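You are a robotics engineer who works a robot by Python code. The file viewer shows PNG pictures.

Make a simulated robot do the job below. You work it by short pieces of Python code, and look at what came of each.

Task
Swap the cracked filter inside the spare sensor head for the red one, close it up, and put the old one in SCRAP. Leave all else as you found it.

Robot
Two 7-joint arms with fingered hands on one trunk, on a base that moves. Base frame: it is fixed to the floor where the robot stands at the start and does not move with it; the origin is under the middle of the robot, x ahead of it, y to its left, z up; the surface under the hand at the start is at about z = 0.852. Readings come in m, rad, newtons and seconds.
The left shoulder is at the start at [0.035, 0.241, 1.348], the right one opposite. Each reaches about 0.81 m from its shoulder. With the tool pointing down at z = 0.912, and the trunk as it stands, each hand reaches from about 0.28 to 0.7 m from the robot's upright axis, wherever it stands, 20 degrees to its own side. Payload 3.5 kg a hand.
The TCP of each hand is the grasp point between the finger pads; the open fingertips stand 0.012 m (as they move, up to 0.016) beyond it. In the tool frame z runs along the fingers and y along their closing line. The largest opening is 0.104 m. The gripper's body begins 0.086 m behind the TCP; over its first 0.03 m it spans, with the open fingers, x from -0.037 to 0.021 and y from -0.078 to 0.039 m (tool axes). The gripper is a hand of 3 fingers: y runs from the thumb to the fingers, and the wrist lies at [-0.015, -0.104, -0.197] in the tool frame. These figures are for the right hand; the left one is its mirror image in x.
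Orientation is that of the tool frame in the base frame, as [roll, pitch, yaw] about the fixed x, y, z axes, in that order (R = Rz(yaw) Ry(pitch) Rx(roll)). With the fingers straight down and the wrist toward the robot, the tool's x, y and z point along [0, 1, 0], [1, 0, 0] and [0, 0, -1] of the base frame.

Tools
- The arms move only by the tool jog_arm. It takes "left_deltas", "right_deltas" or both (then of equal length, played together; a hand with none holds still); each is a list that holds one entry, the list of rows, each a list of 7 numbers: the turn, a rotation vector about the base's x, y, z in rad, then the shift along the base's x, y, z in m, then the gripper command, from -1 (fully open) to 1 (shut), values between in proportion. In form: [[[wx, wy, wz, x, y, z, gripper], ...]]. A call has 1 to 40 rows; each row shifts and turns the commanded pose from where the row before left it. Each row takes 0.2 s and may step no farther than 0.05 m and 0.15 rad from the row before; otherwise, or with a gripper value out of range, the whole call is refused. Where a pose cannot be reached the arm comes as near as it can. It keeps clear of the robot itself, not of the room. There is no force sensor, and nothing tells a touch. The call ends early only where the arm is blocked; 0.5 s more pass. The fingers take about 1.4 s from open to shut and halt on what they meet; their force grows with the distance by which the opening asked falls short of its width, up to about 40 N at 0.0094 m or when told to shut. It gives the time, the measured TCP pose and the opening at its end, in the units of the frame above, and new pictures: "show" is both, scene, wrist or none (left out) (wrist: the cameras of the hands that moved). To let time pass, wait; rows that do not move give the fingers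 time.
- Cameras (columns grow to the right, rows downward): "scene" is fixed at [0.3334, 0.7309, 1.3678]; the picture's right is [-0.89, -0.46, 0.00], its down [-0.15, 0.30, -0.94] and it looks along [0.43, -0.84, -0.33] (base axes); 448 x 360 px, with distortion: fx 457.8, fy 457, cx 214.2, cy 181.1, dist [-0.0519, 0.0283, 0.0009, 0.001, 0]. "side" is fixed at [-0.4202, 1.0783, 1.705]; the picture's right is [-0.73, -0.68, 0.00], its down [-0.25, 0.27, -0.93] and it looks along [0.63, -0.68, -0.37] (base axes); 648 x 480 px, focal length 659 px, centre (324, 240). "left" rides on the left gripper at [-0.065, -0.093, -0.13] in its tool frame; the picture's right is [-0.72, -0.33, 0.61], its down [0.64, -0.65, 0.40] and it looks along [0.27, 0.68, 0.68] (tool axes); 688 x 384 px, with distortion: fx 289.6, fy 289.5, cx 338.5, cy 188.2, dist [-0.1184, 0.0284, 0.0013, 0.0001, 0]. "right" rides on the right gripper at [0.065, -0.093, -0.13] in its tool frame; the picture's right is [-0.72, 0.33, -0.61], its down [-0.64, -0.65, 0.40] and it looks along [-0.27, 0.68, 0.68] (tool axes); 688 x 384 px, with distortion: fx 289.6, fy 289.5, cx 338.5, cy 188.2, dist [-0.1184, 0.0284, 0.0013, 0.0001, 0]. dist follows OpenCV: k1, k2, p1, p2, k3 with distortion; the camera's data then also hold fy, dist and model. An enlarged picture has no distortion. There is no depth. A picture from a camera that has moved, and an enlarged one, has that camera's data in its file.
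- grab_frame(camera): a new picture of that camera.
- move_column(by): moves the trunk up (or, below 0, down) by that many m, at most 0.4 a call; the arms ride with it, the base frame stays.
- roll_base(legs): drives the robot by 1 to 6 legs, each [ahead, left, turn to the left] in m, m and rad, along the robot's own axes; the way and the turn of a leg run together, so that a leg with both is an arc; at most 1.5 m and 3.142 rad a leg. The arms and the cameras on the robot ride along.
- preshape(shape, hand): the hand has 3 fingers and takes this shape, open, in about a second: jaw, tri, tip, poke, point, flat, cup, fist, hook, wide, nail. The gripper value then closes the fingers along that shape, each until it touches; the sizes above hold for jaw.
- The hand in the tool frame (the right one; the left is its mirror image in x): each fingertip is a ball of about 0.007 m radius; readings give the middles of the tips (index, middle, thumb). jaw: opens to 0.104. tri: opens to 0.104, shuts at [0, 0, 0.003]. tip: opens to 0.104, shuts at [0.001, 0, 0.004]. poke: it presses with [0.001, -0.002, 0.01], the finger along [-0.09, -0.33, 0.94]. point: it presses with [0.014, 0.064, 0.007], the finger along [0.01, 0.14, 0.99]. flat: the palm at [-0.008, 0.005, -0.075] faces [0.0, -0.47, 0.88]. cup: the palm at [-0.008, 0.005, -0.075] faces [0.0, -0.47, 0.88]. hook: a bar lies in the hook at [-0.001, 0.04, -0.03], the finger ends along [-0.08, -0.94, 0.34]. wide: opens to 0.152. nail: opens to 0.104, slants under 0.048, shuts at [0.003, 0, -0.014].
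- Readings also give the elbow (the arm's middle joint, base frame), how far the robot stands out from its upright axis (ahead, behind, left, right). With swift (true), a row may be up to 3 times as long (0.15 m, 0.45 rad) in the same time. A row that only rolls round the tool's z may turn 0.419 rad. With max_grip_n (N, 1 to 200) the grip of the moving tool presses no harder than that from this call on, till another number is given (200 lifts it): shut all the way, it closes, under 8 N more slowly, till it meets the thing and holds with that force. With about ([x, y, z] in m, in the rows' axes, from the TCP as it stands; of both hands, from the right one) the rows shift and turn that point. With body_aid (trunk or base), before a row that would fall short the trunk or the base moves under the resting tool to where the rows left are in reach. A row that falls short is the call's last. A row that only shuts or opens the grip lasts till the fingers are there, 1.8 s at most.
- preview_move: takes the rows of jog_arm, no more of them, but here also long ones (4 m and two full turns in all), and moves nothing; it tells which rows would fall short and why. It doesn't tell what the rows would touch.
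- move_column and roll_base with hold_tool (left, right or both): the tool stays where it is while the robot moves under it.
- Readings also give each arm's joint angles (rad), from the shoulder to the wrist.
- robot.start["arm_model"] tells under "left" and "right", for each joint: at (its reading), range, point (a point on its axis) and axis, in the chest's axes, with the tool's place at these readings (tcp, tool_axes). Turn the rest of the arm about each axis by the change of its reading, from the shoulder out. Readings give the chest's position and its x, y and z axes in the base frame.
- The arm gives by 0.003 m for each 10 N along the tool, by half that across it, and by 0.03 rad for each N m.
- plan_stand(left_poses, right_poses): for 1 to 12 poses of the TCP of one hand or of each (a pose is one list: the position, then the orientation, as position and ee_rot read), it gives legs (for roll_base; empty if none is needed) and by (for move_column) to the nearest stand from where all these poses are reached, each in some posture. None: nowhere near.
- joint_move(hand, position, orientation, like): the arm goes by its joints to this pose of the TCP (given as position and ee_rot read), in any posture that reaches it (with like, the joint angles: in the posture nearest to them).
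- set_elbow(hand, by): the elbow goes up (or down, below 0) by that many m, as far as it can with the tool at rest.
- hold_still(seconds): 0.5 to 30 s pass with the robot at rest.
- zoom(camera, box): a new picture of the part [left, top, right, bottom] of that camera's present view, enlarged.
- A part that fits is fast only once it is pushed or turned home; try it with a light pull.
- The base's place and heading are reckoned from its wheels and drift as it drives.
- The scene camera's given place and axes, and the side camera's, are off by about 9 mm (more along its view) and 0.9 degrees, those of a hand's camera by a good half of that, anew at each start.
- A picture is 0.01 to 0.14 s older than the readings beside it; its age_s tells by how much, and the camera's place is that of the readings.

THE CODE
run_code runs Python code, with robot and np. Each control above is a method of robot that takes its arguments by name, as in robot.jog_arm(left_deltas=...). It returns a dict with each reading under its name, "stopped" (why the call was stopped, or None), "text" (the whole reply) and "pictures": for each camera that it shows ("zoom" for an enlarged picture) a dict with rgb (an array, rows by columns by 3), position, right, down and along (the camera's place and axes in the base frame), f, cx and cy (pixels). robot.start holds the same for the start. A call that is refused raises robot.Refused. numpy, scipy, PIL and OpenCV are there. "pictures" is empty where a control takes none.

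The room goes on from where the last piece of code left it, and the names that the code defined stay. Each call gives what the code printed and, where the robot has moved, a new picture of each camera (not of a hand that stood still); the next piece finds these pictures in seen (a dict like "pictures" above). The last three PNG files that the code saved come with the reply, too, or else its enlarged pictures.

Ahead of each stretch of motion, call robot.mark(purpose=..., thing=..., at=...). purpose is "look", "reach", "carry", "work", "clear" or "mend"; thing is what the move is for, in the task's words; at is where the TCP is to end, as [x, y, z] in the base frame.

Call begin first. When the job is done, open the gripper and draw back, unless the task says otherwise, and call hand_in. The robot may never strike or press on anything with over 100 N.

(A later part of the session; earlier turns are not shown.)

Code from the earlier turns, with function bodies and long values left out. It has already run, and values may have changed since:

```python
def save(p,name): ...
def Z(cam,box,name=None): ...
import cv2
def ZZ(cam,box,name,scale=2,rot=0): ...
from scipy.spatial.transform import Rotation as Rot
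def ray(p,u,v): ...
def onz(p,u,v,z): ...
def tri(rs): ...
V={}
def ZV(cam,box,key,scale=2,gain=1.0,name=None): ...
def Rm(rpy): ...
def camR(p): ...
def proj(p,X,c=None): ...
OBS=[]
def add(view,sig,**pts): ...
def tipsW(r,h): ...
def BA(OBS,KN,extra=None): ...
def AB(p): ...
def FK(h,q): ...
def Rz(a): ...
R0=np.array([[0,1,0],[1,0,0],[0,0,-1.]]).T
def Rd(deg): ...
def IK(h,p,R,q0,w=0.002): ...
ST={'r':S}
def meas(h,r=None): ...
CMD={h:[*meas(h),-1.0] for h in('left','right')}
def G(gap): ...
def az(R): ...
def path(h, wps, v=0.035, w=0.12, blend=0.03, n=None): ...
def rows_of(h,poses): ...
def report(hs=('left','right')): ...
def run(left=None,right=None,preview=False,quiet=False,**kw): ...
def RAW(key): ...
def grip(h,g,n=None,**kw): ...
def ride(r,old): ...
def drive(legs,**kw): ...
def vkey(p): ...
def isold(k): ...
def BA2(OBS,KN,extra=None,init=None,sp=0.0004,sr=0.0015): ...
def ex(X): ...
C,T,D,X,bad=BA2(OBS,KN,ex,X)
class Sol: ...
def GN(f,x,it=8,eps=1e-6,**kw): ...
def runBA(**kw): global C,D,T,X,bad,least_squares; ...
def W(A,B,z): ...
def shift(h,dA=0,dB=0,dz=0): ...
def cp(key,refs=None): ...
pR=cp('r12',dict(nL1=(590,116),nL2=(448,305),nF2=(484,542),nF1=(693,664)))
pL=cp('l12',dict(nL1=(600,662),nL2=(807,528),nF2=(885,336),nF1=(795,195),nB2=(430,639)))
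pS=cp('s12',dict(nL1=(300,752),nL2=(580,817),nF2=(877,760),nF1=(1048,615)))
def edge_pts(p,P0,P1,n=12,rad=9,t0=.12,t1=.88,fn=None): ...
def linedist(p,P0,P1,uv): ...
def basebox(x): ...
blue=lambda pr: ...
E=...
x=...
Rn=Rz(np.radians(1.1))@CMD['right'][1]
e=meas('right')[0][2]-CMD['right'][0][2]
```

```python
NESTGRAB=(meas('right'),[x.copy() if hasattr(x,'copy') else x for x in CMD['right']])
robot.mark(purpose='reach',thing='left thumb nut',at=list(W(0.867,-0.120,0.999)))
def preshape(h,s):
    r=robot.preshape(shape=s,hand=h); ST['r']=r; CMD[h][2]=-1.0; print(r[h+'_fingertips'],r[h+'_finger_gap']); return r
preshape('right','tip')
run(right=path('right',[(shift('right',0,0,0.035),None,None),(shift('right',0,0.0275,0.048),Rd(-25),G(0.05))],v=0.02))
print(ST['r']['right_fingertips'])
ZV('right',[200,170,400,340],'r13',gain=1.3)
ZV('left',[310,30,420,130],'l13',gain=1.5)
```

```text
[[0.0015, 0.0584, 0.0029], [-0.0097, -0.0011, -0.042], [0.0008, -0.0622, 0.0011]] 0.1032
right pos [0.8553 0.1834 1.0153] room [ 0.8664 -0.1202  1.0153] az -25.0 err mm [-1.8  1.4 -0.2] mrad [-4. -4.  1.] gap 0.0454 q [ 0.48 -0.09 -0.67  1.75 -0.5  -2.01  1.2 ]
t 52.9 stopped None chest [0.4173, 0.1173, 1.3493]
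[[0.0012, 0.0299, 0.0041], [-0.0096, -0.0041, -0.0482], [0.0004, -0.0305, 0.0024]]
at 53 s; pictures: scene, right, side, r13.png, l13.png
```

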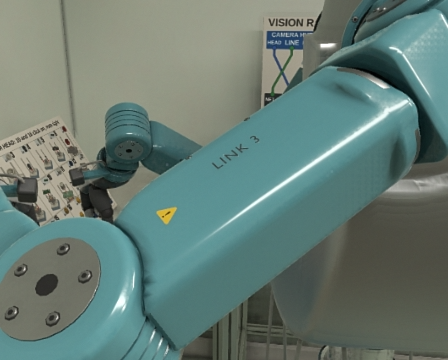

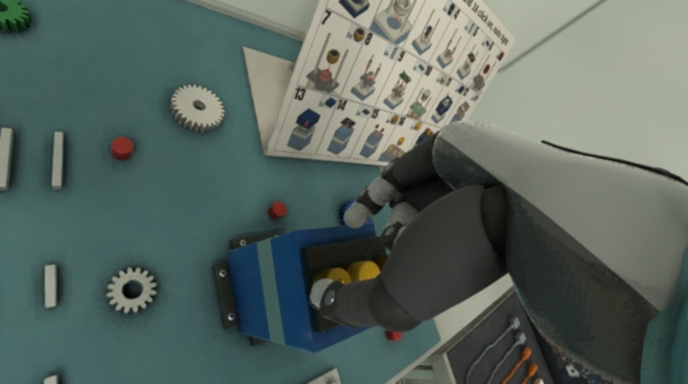

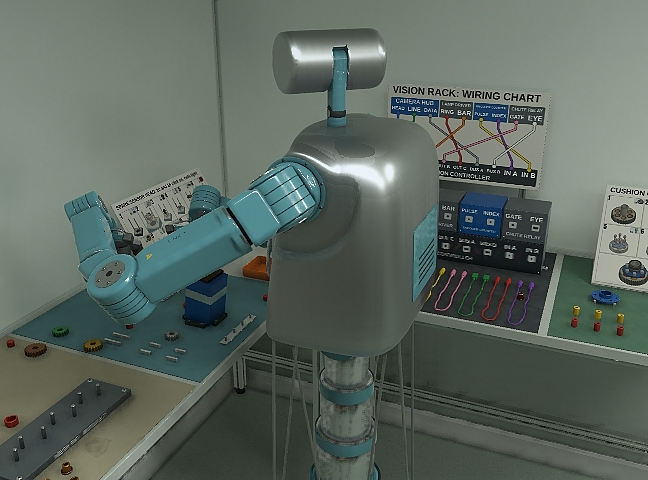

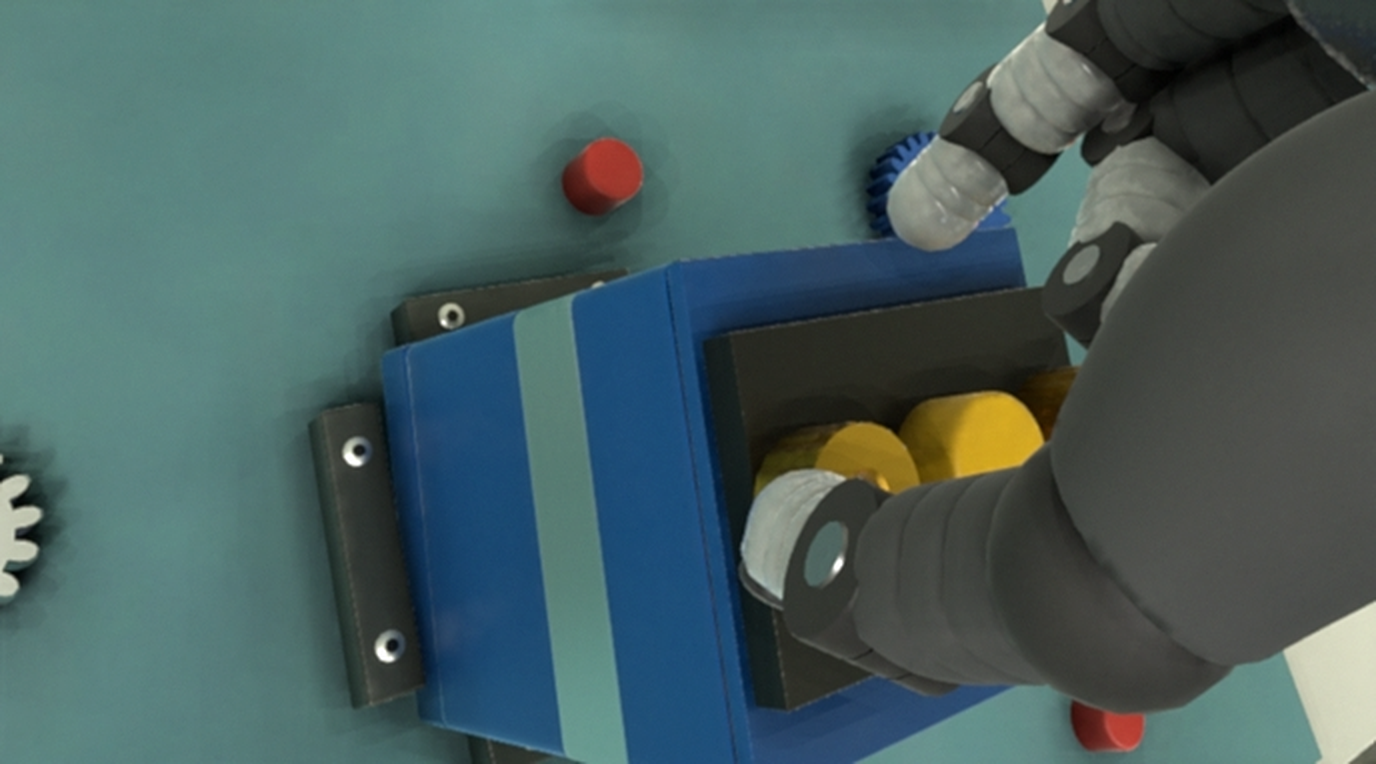

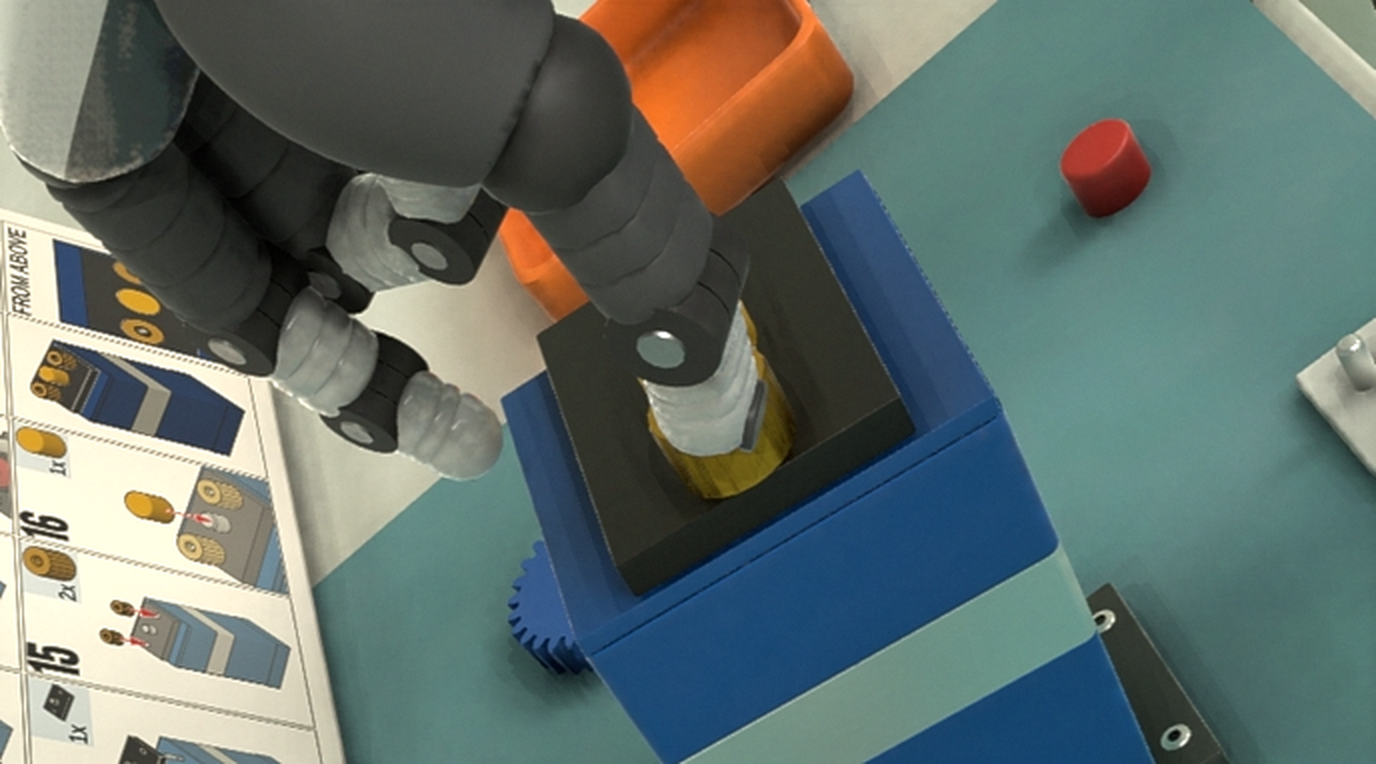

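```python
add('r13',2,nB2=(452,315),nL1=(357,451),nL2=(390,646),rc2=(611,169),n_pBL=(724,333),n_pFL=(789,706),n_cBL=(677,261),n_cBR=(1014,228))
add('l13',2.5,nF1=(1104,619),nF2=(1176,737),rc1=(1096,148),n_pBL=(617,568),n_pFL=(899,398),n_cBL=(575,637),n_cBR=(501,397))
add('r12',2,nL1=(624,102),nL2=(479,294),nF2=(513,540),nF1=(727,671))
V['r12b']=V['r12']; OBS[:]=[(o[0],'r12b',*o[2:]) if o[1]=='r12' else o for o in OBS]
OBS[:]=[o for o in OBS if not o[0].startswith('h_')]
runBA()
for n in X:
    if n[0] in 'nh' or n[:2] in('rc',): print(n,AB(X[n]))
pL=cp('l13'); z=X['n_pBL'][2]
for uv in [(617,568),(899,398),(783,180),(539,337)]: print(AB(onz(pL,*uv,z)))
z=X['n_cBL'][2]
for uv in [(575,637),(996,398),(860,171),(501,397)]: print(AB(onz(pL,*uv,z)))
print('nut rel plate at start',AB(X['nutA']-X['pFA']),AB(X['nutB']-X['pFB']),np.linalg.norm(X['nutA']-X['nutB']), np.linalg.norm(X['pFA']-X['pFB']),np.linalg.norm(X['pFA']-X['pBA']))
print((X['nutA']+X['nutB'])/2-(X['pFA']+X['pFB']+X['pBA']+X['pBB'])/4)
```

```text
T [-0.0054  0.0003 -0.0025] rms 0.3946397916168198
scene [-0.0074 -0.0081 -0.0034 -0.0008 -0.0056 -0.0051] [0.0015 0.0018 0.0011 0.0019 0.0016 0.0023]
side [-0.0074  0.0046  0.0012  0.0031 -0.0004 -0.0061] [0.0017 0.0018 0.0017 0.0033 0.0031 0.0042]
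left [-0.0007 -0.0074 -0.0004 -0.0018 -0.0009  0.0052] [0.0018 0.0017 0.0015 0.0007 0.0007 0.0011]
right [-0.0017 -0.0001  0.008  -0.0057 -0.003   0.001 ] [0.002  0.002  0.0019 0.0006 0.0006 0.0009]
left [0.3896 0.2118 1.1978] [-0.0012  0.0001 -0.0007  0.0001  0.0002  0.0001]
left [ 0.3952 -0.0919  1.3467] [0.0003 0.0009 0.0009 0.0001 0.     0.    ]
left [0.6979 0.4456 1.1989] [-0.0001 -0.0014 -0.0003 -0.0002 -0.      0.    ]
left [0.6988 0.4455 1.1981] [ 0.0011  0.0001  0.      0.     -0.0003 -0.0001]
right [ 0.1811 -0.3389  1.195 ] [ 0.0001  0.0003 -0.0002  0.0001  0.      0.    ]
right [ 0.4429 -0.2771  1.1634] [ 0.0001  0.0002  0.0004  0.0001  0.     -0.0002]
right [0.7545 0.188  1.1351] [ 0.0004  0.0009 -0.0001  0.0002 -0.0001  0.0001]
right [0.7563 0.1855 1.0981] [-0.0004 -0.0011  0.0004 -0.0003  0.     -0.0002]
right [0.7978 0.282  1.1475] [-0.0002 -0.0004  0.0001 -0.0003 -0.      0.0002]
[('cFA', 'c3', array([-0.8, -2. ]))]
hubc [ 0.6614 -0.7743  1.052 ]
nB1 [ 0.9134 -0.1682  0.8649]
nB2 [ 0.9135 -0.1283  0.8649]
nF1 [ 0.8214 -0.1683  0.865 ]
nF2 [ 0.8214 -0.1283  0.8649]
nL1 [ 0.8873 -0.1021  0.865 ]
nL2 [ 0.8473 -0.1022  0.8649]
nR1 [ 0.8874 -0.194   0.865 ]
nR2 [ 0.8474 -0.1941  0.865 ]
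n_cBL [ 0.8886 -0.1086  0.9902]
n_cBR [ 0.8869 -0.1882  0.9873]
n_pBL [ 0.876  -0.1106  0.9943]
n_pFL [ 0.825  -0.1111  0.986 ]
nutA [ 0.2956 -0.5106  0.998 ]
nutB [ 0.2407 -0.5138  0.9982]
rc1 [ 0.7646 -0.3035  0.8665]
rc2 [ 0.9462 -0.179   0.8666]
[ 0.876  -0.1106  0.9943]
[ 0.8248 -0.0995  0.9943]
[ 0.8226 -0.1693  0.9943]
[ 0.8733 -0.1834  0.9943]
[ 0.8885 -0.1086  0.9902]
[ 0.8135 -0.0903  0.9902]
[ 0.8116 -0.1624  0.9902]
[ 0.886  -0.1833  0.9902]
nut rel plate at start [-0.0075 -0.0265  0.0133] [ 0.0113 -0.0256  0.0133] 0.05494886967399587 0.07377232032694858 0.05128105294725927
[ 0.0003 -0.0003  0.0131]
at 53 s; pictures: none, as the robot has not moved
```

```python
OBS[:]=[o for o in OBS if not o[0].startswith('n_')]
runBA()
pL=cp('l13'); pR=cp('r13')
for z in (0.985,0.986):
    q=np.array([AB(onz(pL,*uv,z)) for uv in [(617,568),(899,398),(783,180),(539,337)]]); print(q,q.mean(0))
    print([AB(onz(pR,*uv,z)) for uv in [(724,333),(789,706)]])
    q=np.array([AB(onz(pL,*uv,z-0.0075)) for uv in [(575,637),(996,398),(860,171),(501,397)]]); print(q,q.mean(0))
    print([AB(onz(pR,*uv,z-0.0075)) for uv in [(677,261),(1014,228)]])
print(AB(np.mean([X[n] for n in X if n[0]=='n' and n[1] in 'BFLR'],0)))
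```

```text
T [-0.0056  0.0002 -0.0025] rms 0.3906351637907527
scene [-0.0073 -0.0079 -0.0038 -0.0008 -0.0054 -0.0048] [0.0015 0.0018 0.0012 0.0019 0.0016 0.0023]
side [-0.0073  0.0047  0.0008  0.0029 -0.0002 -0.0054] [0.0017 0.0018 0.0017 0.0033 0.0031 0.0042]
left [-0.     -0.0069 -0.0008 -0.0019 -0.0006  0.0057] [0.0018 0.0018 0.0015 0.0007 0.0008 0.0011]
right [-0.0017 -0.0006  0.008  -0.0055 -0.003   0.0008] [0.0021 0.002  0.0019 0.0006 0.0006 0.0009]
left [0.3896 0.2118 1.1978] [-0.0011 -0.0002 -0.0006  0.      0.0002  0.0001]
left [ 0.3952 -0.0919  1.3467] [0.0002 0.001  0.001  0.0001 0.     0.    ]
left [0.6979 0.4456 1.1989] [-0.0001 -0.0014 -0.0003 -0.0002 -0.      0.    ]
left [0.6988 0.4455 1.1981] [ 0.001   0.0002 -0.0002  0.     -0.0002 -0.    ]
right [ 0.1811 -0.3389  1.195 ] [ 0.0001  0.0004 -0.0003  0.     -0.      0.    ]
right [ 0.4429 -0.2771  1.1634] [-0.0001  0.0002  0.0004  0.0001 -0.     -0.0001]
right [0.7545 0.188  1.1351] [ 0.0004  0.0009 -0.0001  0.0002 -0.0001  0.0001]
right [0.7563 0.1855 1.0981] [-0.0004 -0.0011  0.0003 -0.0003  0.0001 -0.0002]
right [0.7978 0.282  1.1475] [-0.0002 -0.0004  0.0002 -0.0001  0.      0.0001]
[('cFA', 'c3', array([-0.8, -2. ]))]
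[[ 0.8791 -0.1234  0.985 ]
 [ 0.8257 -0.1117  0.985 ]
 [ 0.8234 -0.1848  0.985 ]
 [ 0.8764 -0.1995  0.985 ]] [ 0.8511 -0.1548  0.985 ]
[array([ 0.8775, -0.1175,  0.985 ]), array([ 0.8244, -0.1122,  0.985 ])]
[[ 0.8934 -0.1256  0.9775]
 [ 0.8139 -0.1063  0.9775]
 [ 0.8119 -0.1827  0.9775]
 [ 0.8907 -0.2047  0.9775]] [ 0.8525 -0.1548  0.9775]
[array([ 0.8917, -0.1174,  0.9775]), array([ 0.889 , -0.2001,  0.9775])]
[[ 0.8788 -0.1219  0.986 ]
 [ 0.8256 -0.1104  0.986 ]
 [ 0.8233 -0.1831  0.986 ]
 [ 0.8761 -0.1977  0.986 ]] [ 0.8509 -0.1533  0.986 ]
[array([ 0.8773, -0.1168,  0.986 ]), array([ 0.8246, -0.1115,  0.986 ])]
[[ 0.893  -0.1242  0.9785]
 [ 0.8139 -0.105   0.9785]
 [ 0.8119 -0.1811  0.9785]
 [ 0.8903 -0.203   0.9785]] [ 0.8523 -0.1533  0.9785]
[array([ 0.8914, -0.1167,  0.9785]), array([ 0.8888, -0.199 ,  0.9785])]
[ 0.8674 -0.1483  0.8647]
at 53 s; pictures: none, as the robot has not moved
```

```python
ZV('right',[200,215,310,355],'r14',gain=1.5)
ZV('left',[345,75,460,175],'l14',gain=1.6)
ZV('side',[170,270,245,330],'s14',gain=1.5);
```

```text
at 53 s; pictures: r14.png, l14.png, s14.png
```

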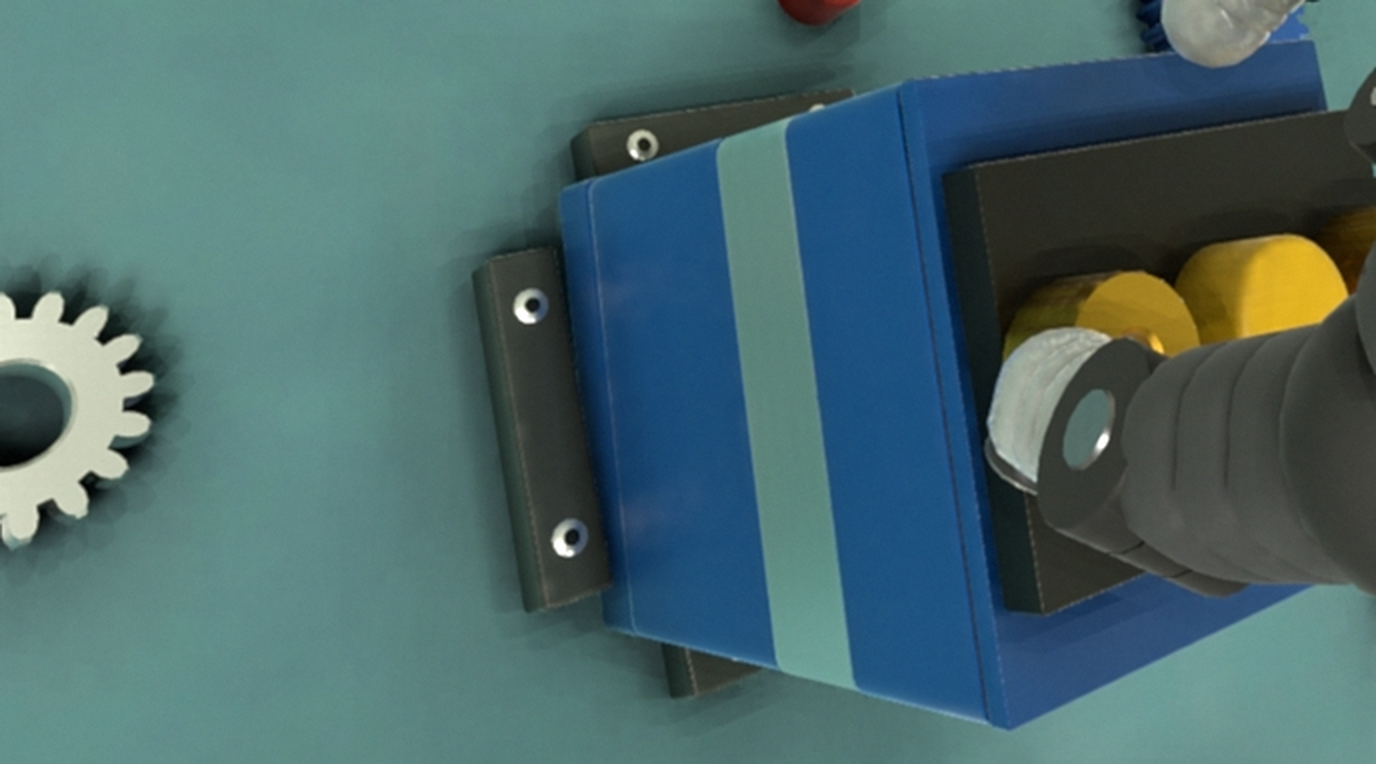

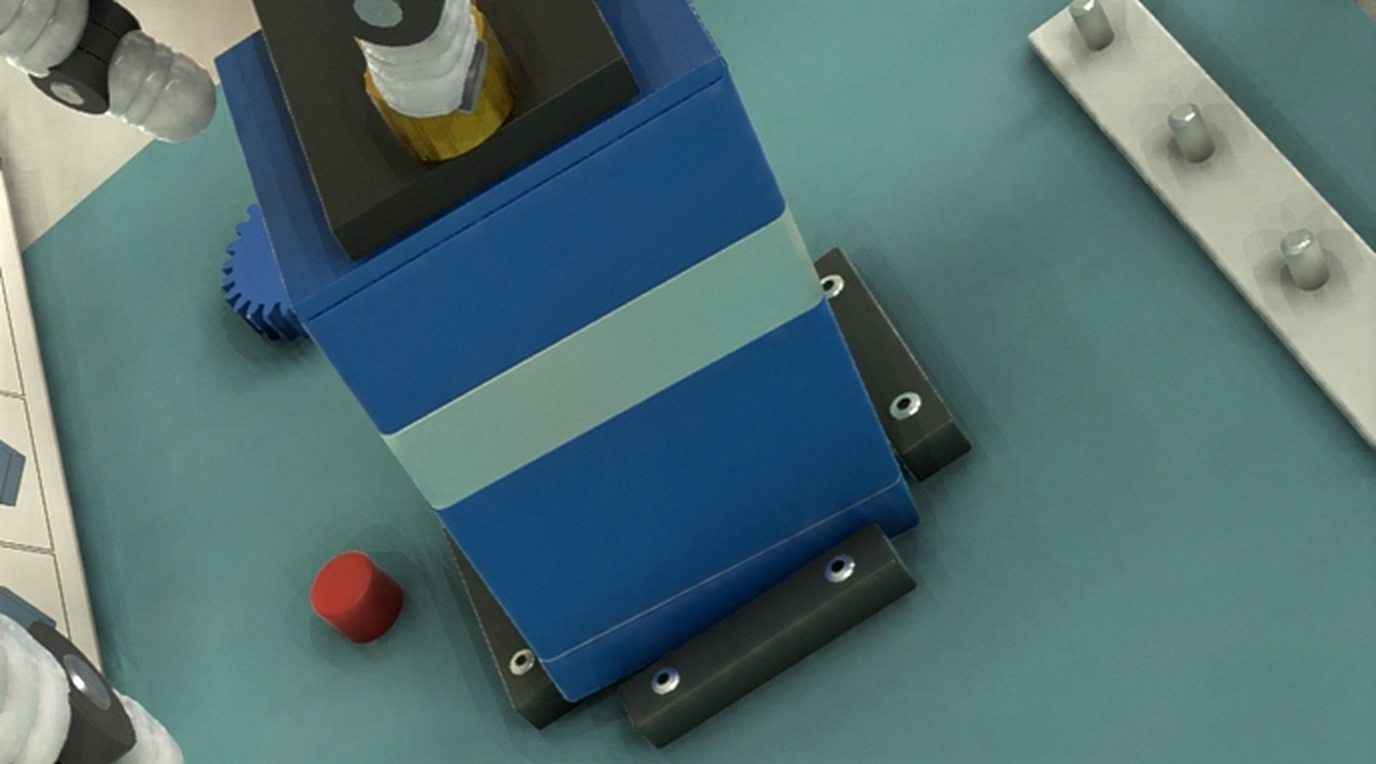

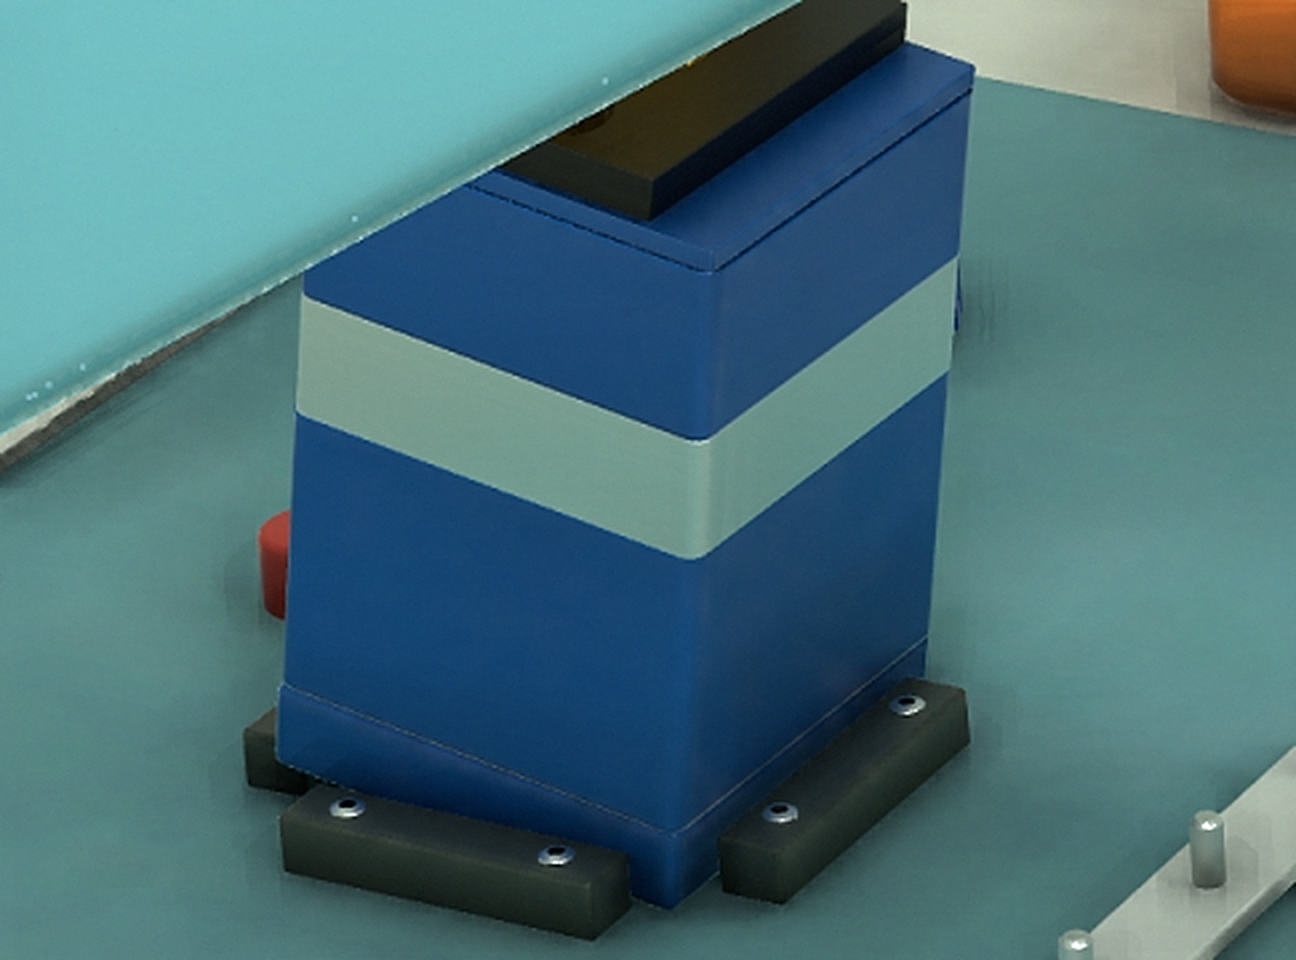

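```python
def HM():
    c=0.0381;pa=0.02565;pb=0.0369;hc=0.1252;hp=0.1327
    m={}
    for k,(sa,sb) in dict(FL=(-1,1),FR=(-1,-1),BL=(1,1),BR=(1,-1)).items():
        m['c'+k]=np.array([sa*c,sb*c,hc]); m['p'+k]=np.array([sa*pa,sb*pb,hp]); m['b'+k]=np.array([sa*.0383,sb*.0383,0.0005])
    m['nutA']=np.array([0,.0275,.146]); m['nutB']=np.array([0,-.0275,.146]); m['cap']=np.array([0,0,.1455])
    return m
HMOD=HM()
def hpose(x): return W(*x[:3]),Rz(np.radians(20))@Rot.from_rotvec(x[3:6]).as_matrix()
def fithead(obs,x0,prior=None):
    def f(x):
        o,Q=hpose(x); r=[(proj(p,o+Q@HMOD[k])-uv)/2.5 for p,d in obs for k,uv in d.items()]
        if prior is not None: r.append((x-x0)/prior)
        return np.concatenate(r)
    s=GN(f,x0); print('head',s.x,'rms',np.sqrt(np.mean(s.fun**2)).round(2),'sd',np.sqrt(np.diag(s.cov))); return s.x
pS=cp('s14',dict(nL1=(346,805),nL2=(554,853),nF2=(779,811),nF1=(906,703)))
x=fithead([(pL,dict(pBL=(617,568),pFL=(899,398),pFR=(783,180),pBR=(539,337),cBL=(575,637),cFL=(996,398),cFR=(860,171),cBR=(501,397))),
 (pR,dict(pBL=(724,333),pFL=(789,706),cBL=(677,261),cBR=(1014,228),bBL=(384,352),bFL=(421,720))),
 (pS,dict(pFL=(653,179),cFL=(715,249),cFR=(975,66),bFL=(671,909),bBL=(277,763)))],np.array([.8674,-.148,.858,0,-.13,0]))
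o,Q=hpose(x); print({k:AB(o+Q@HMOD[k]) for k in('bFL','bBL','bFR','bBR','cap')}); print(AB(o+Q@[0,0,.115]))
```

```text
s14 refit [ 0.      0.0001 -0.0002  0.      0.      0.    ] 0.7
head [ 0.8683 -0.1493  0.8577 -0.0029 -0.1415 -0.0282] rms 1.1 sd [0.0003 0.0003 0.0002 0.0022 0.002  0.0026]
{'bFL': array([ 0.8314, -0.1099,  0.8527]), 'bBL': array([ 0.9072, -0.112 ,  0.8635]), 'bFR': array([ 0.8292, -0.1865,  0.8528]), 'bBR': array([ 0.905 , -0.1886,  0.8636]), 'cap': array([ 0.8478, -0.1486,  1.0017])}
[ 0.8521 -0.1487  0.9715]
at 53 s; pictures: none, as the robot has not moved
```

```python
robot.mark(purpose='mend',thing='spare sensor head',at=list(o+Q@[0,0,.115]))
Rg=Q@R0
BIAS=np.array([-0.0015,0.0018,0])   # reading minus command, in free air
run(right=path('right',[(shift('right',-0.003,-0.005,0.015),None,-0.5),(o+Q@[0,0,.178]-BIAS,Rg,-1)],v=0.025))
preshape('right','jaw')
run(right=path('right',[(o+Q@[0,0,.115]-BIAS,Rg,-0.8)],v=0.02))
ZV('right',[200,130,450,350],'r15',gain=1.2)
ZV('left',[310,30,460,175],'l15',gain=1.5);
```

```text
right pos [0.842  0.1493 1.0338] room [ 0.8423 -0.1477  1.0338] az 18.5 err mm [-2.6  2.2 -0.1] mrad [-5. -1.  1.] gap 0.0947 q [ 0.33  0.3  -0.68  2.21 -0.12 -1.66  0.74]
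t 55.4 stopped None chest [0.417, 0.1181, 1.3495]
[[0.0051, 0.0559, 0.0037], [-0.0116, 0.0553, 0.0039], [0.0005, -0.0592, 0.0024]] 0.0964
right pos [0.8511 0.1521 0.9711] room [ 0.8518 -0.1482  0.9711] az 18.4 err mm [-1.9  2.2 -0.4] mrad [-3. -0.  0.] gap 0.0927 q [ 0.26  0.33 -0.72  2.05 -0.16 -1.44  0.81]
t 58.5 stopped None chest [0.4171, 0.1182, 1.3492]
at 58 s; pictures: scene, right, side, r15.png, l15.png
```

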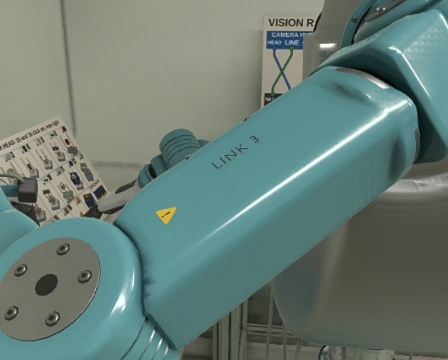

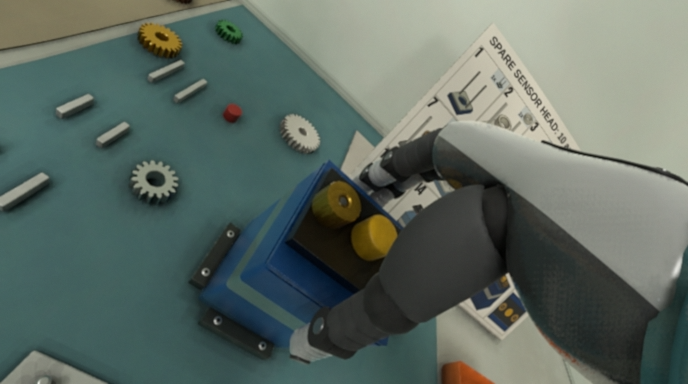

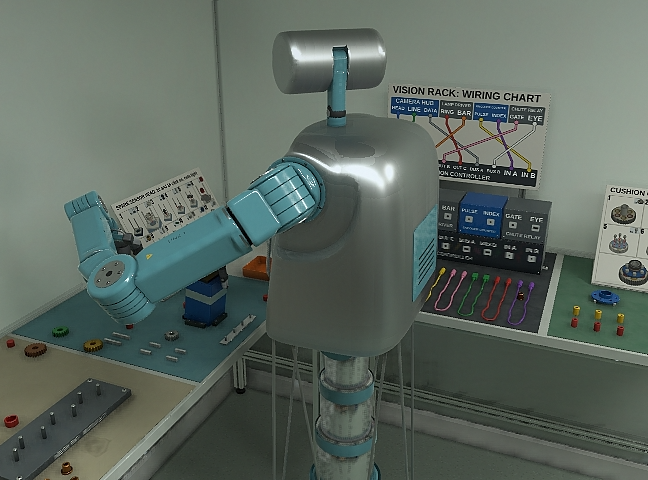

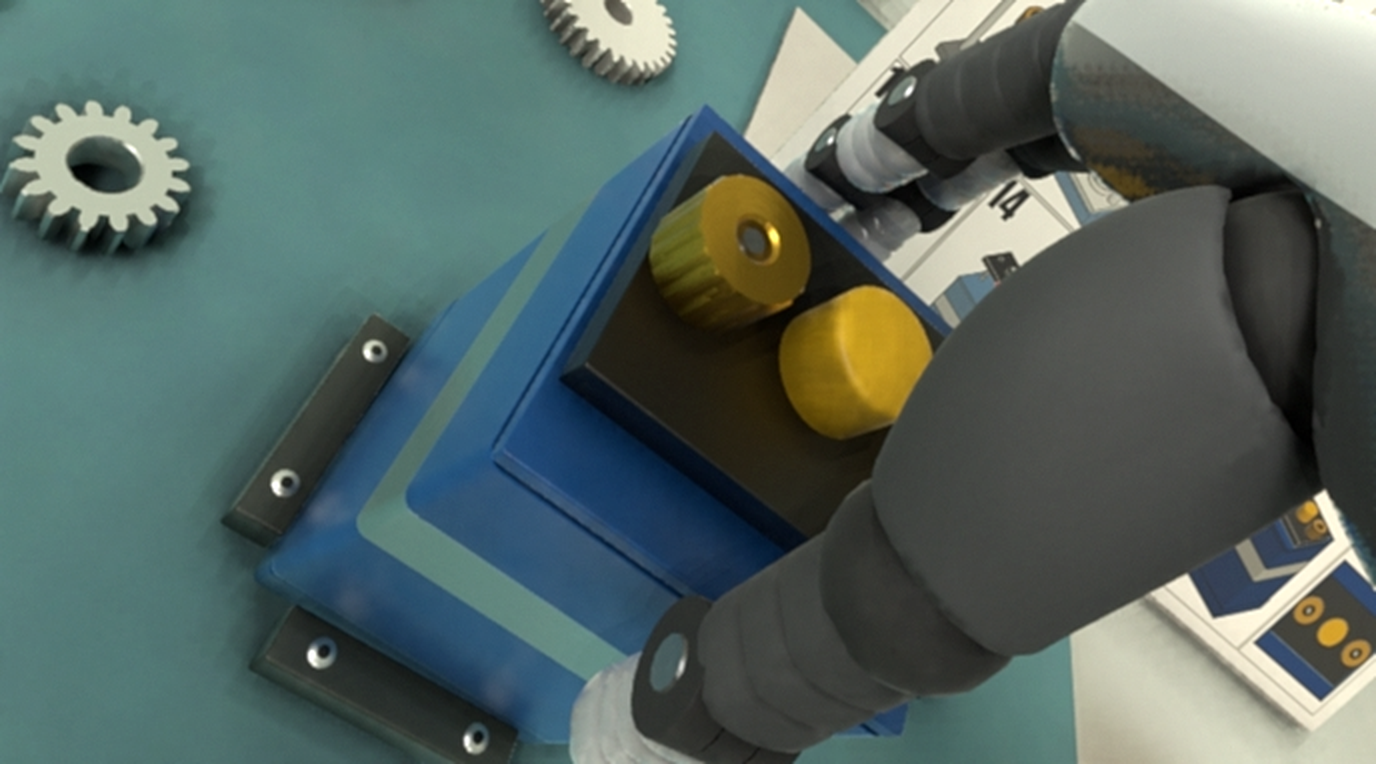

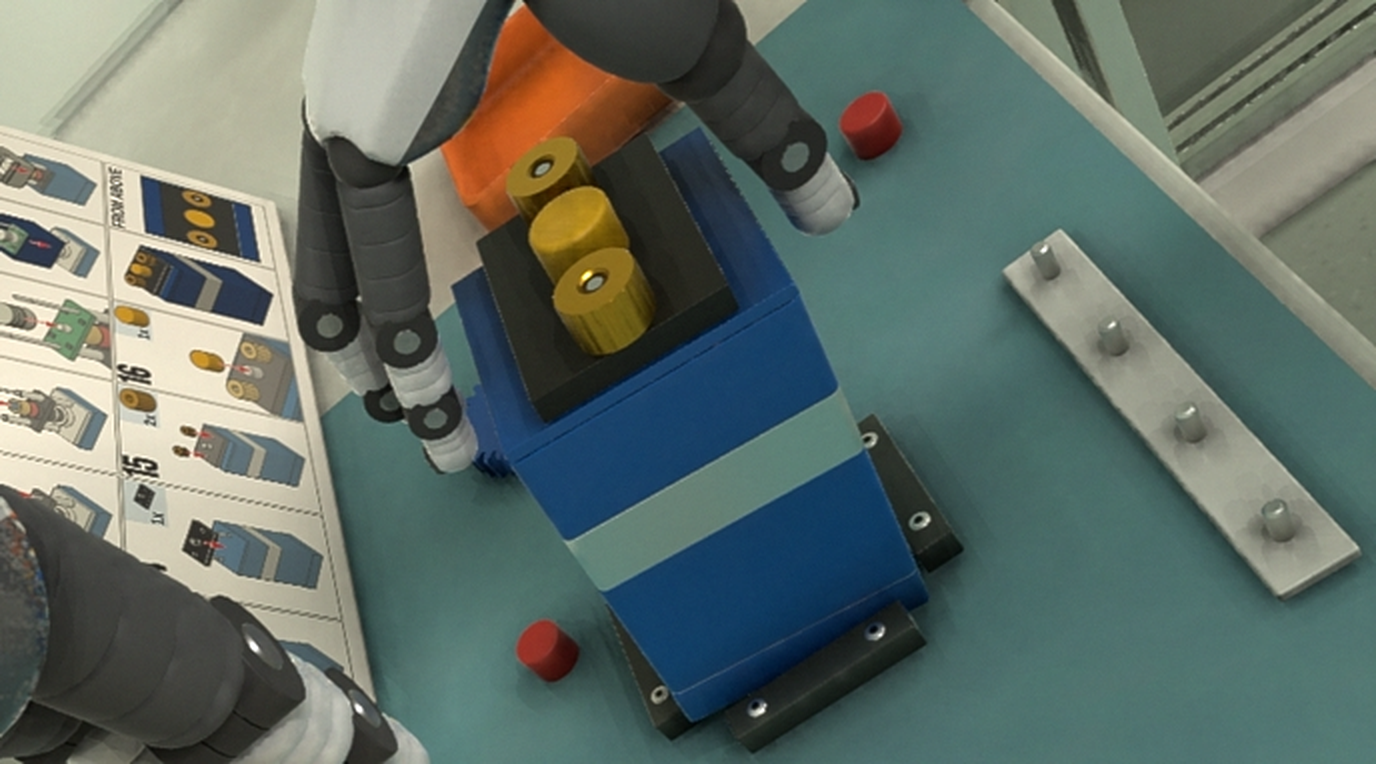

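```python
grip('right',1,25)
def headwp(A0,B0,z0,tilt,yaw=0):   # A0,z0: front bottom edge
    Q=Rz(np.radians(20+yaw))@Rot.from_rotvec([0,-np.radians(tilt),0]).as_matrix()
    return (W(A0,B0,z0)+Q@[.0385,0,.115]-BIAS,Q@R0,None)
run(right=path('right',[headwp(0.8300,-0.1485,0.8562,8.1,-0.5),headwp(0.8283,-0.1483,0.8562,8.1,0),headwp(0.8281,-0.1483,0.8555,5.5,0)],v=[.002,.001,.003]))
ZV('left',[345,75,460,175],'l14',gain=1.6)
ZV('side',[170,270,245,330],'s14',gain=1.5);
```

```text
right pos [0.8498 0.1522 0.971 ] room [ 0.8506 -0.1476  0.971 ] az 18.4 err mm [-3.2  2.3 -0.5] mrad [-3. -0.  0.] gap 0.0738 q [ 0.26  0.33 -0.72  2.05 -0.16 -1.44  0.81]
t 59.9 stopped None chest [0.4168, 0.1181, 1.3492]
tips [[0.0051, 0.0425, 0.0037], [-0.0113, 0.0436, 0.0039], [0.0008, -0.0434, 0.0028]]
right pos [0.8537 0.1544 0.9714] room [ 0.855  -0.1469  0.9714] az 19.9 err mm [-2.3  3.  -2.3] mrad [-5. -4. -3.] gap 0.0649 q [ 0.3   0.33 -0.7   2.02 -0.09 -1.45  0.77]
t 62.0 stopped None chest [0.4191, 0.118, 1.3495]
at 62 s; pictures: scene, right, side, l14.png, s14.png
```

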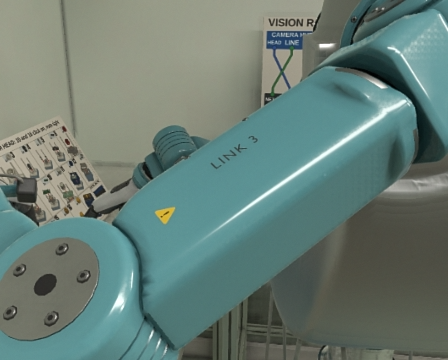

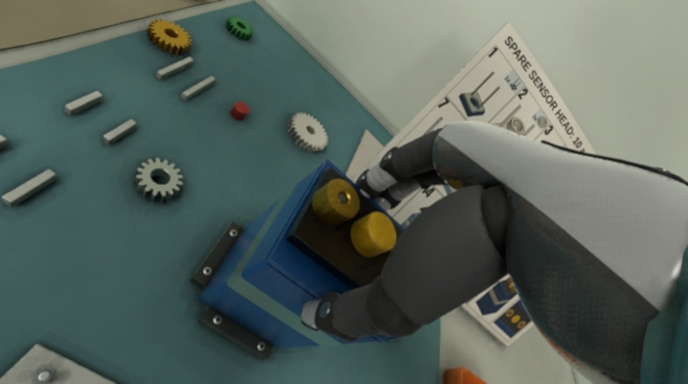

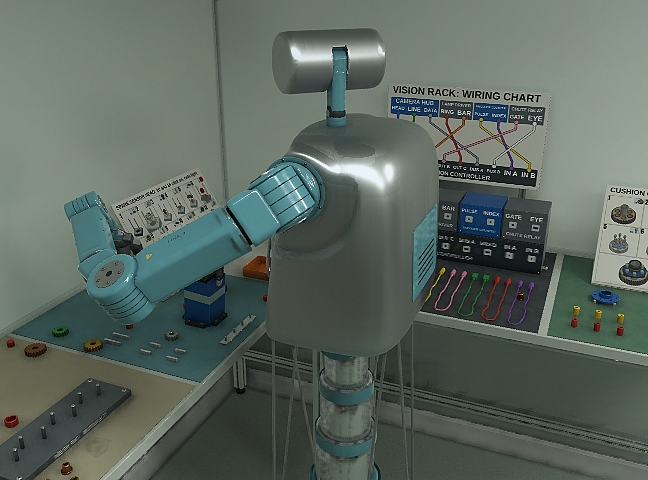

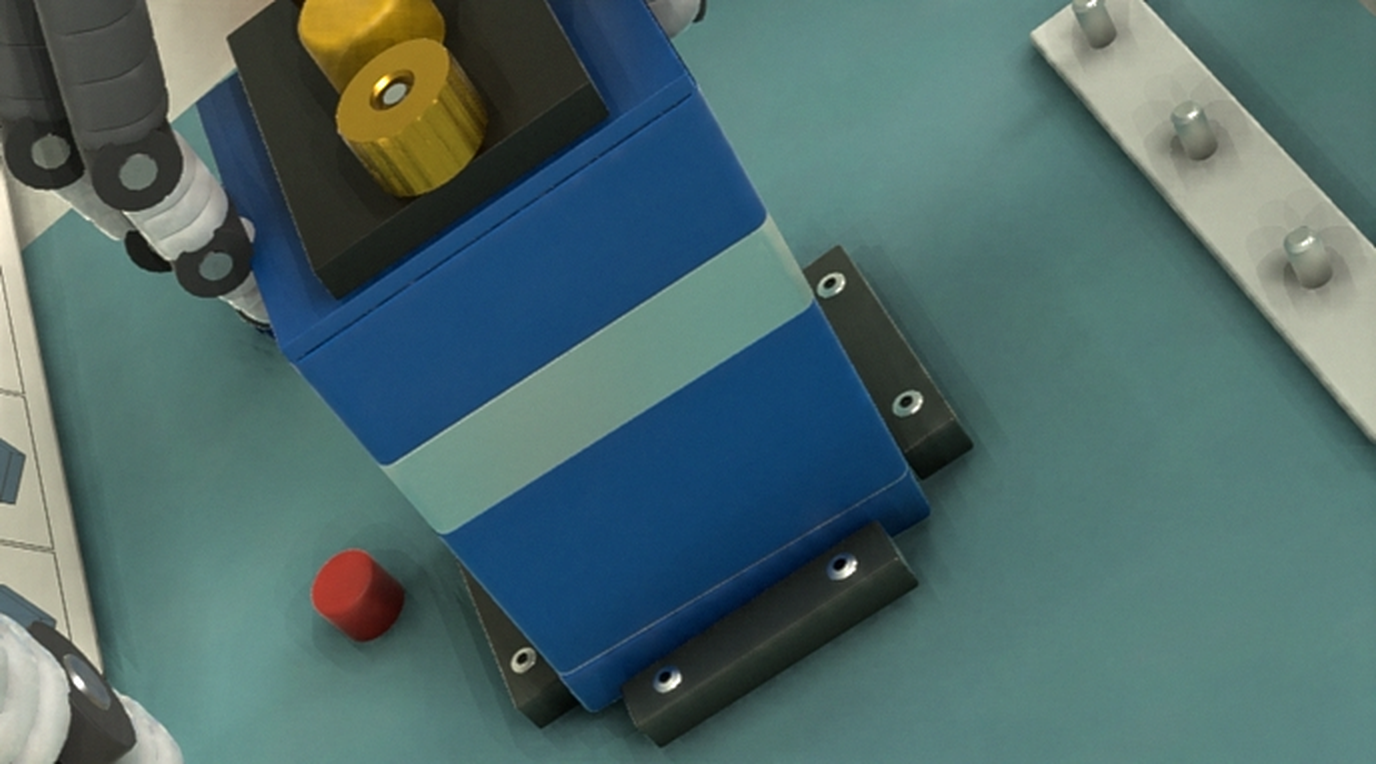

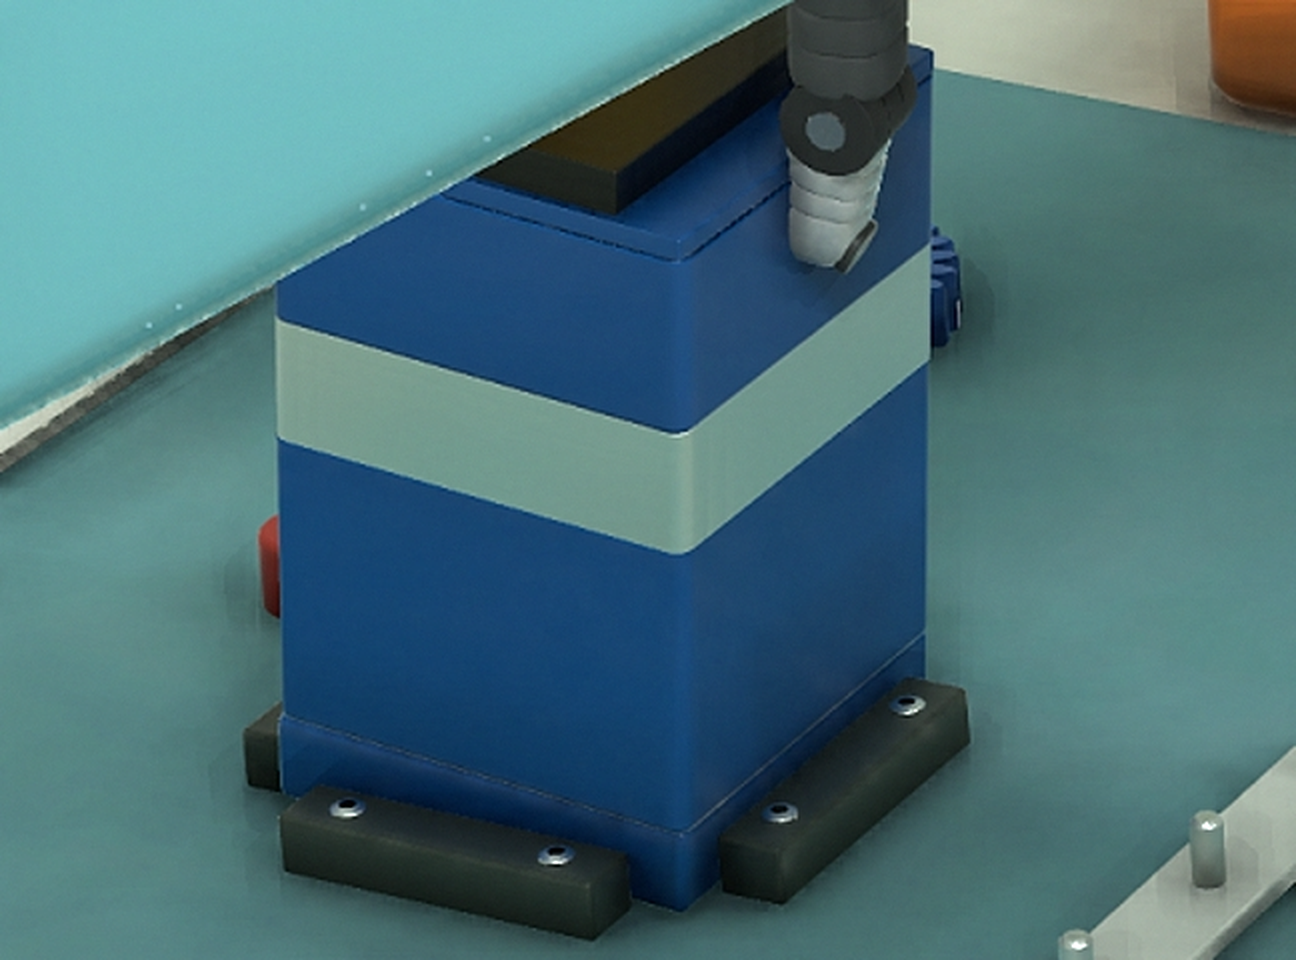

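```python
run(right=path('right',[headwp(0.8287,-0.1487,0.8545,2.5,0),headwp(0.8289,-0.1487,0.8530,0,0)],v=.003))
print(ST['r']['right_fingertips'])
grip('right',-0.85)
robot.mark(purpose='reach',thing='left thumb nut',at=list(W(0.8674,-0.121,0.999)))
run(right=path('right',[(shift('right',0,0,0.04),None,None),(W(.8674,-.1208,1.03)-BIAS,Rd(20),-1)],v=0.025))
ZV('right',[180,160,400,360],'r16',gain=1.3)
ZV('left',[310,30,460,175],'l16',gain=1.5)
ZV('side',[170,270,245,330],'s16',gain=1.5);
```

```text
right pos [0.8662 0.1585 0.9689] room [ 0.8682 -0.1473  0.9689] az 20.0 err mm [-1.2  3.4  0.9] mrad [ 0. -7.  0.] gap 0.064 q [ 0.36  0.3  -0.67  1.94  0.02 -1.5   0.72]
t 63.8 stopped None chest [0.4176, 0.118, 1.3493]
[[0.0067, 0.04, 0.0035], [-0.0107, 0.0412, 0.0036], [0.0009, -0.0387, 0.0027]]
right pos [0.8663 0.158  0.9682] room [ 0.8681 -0.1478  0.9682] az 20.0 err mm [-1.1  2.9  0.2] mrad [ 0. -4. -1.] gap 0.0965 q [ 0.37  0.3  -0.67  1.94  0.02 -1.5   0.72]
t 65.2 stopped None chest [0.4179, 0.1179, 1.3492]
tips [[0.006, 0.0509, 0.0046], [-0.0108, 0.0546, 0.0026], [0.0001, -0.0571, 0.0015]]
right pos [0.8562 0.1842 1.0298] room [ 0.8676 -0.1197  1.0298] az 20.1 err mm [-1.7  2.8 -0.2] mrad [ 1. -6.  2.] gap 0.099 q [ 0.48  0.2  -0.68  2.01  0.02 -1.72  0.7 ]
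t 66.5 stopped None chest [0.4179, 0.1181, 1.3492]
at 67 s; pictures: scene, right, side, r16.png, l16.png, s16.png
```

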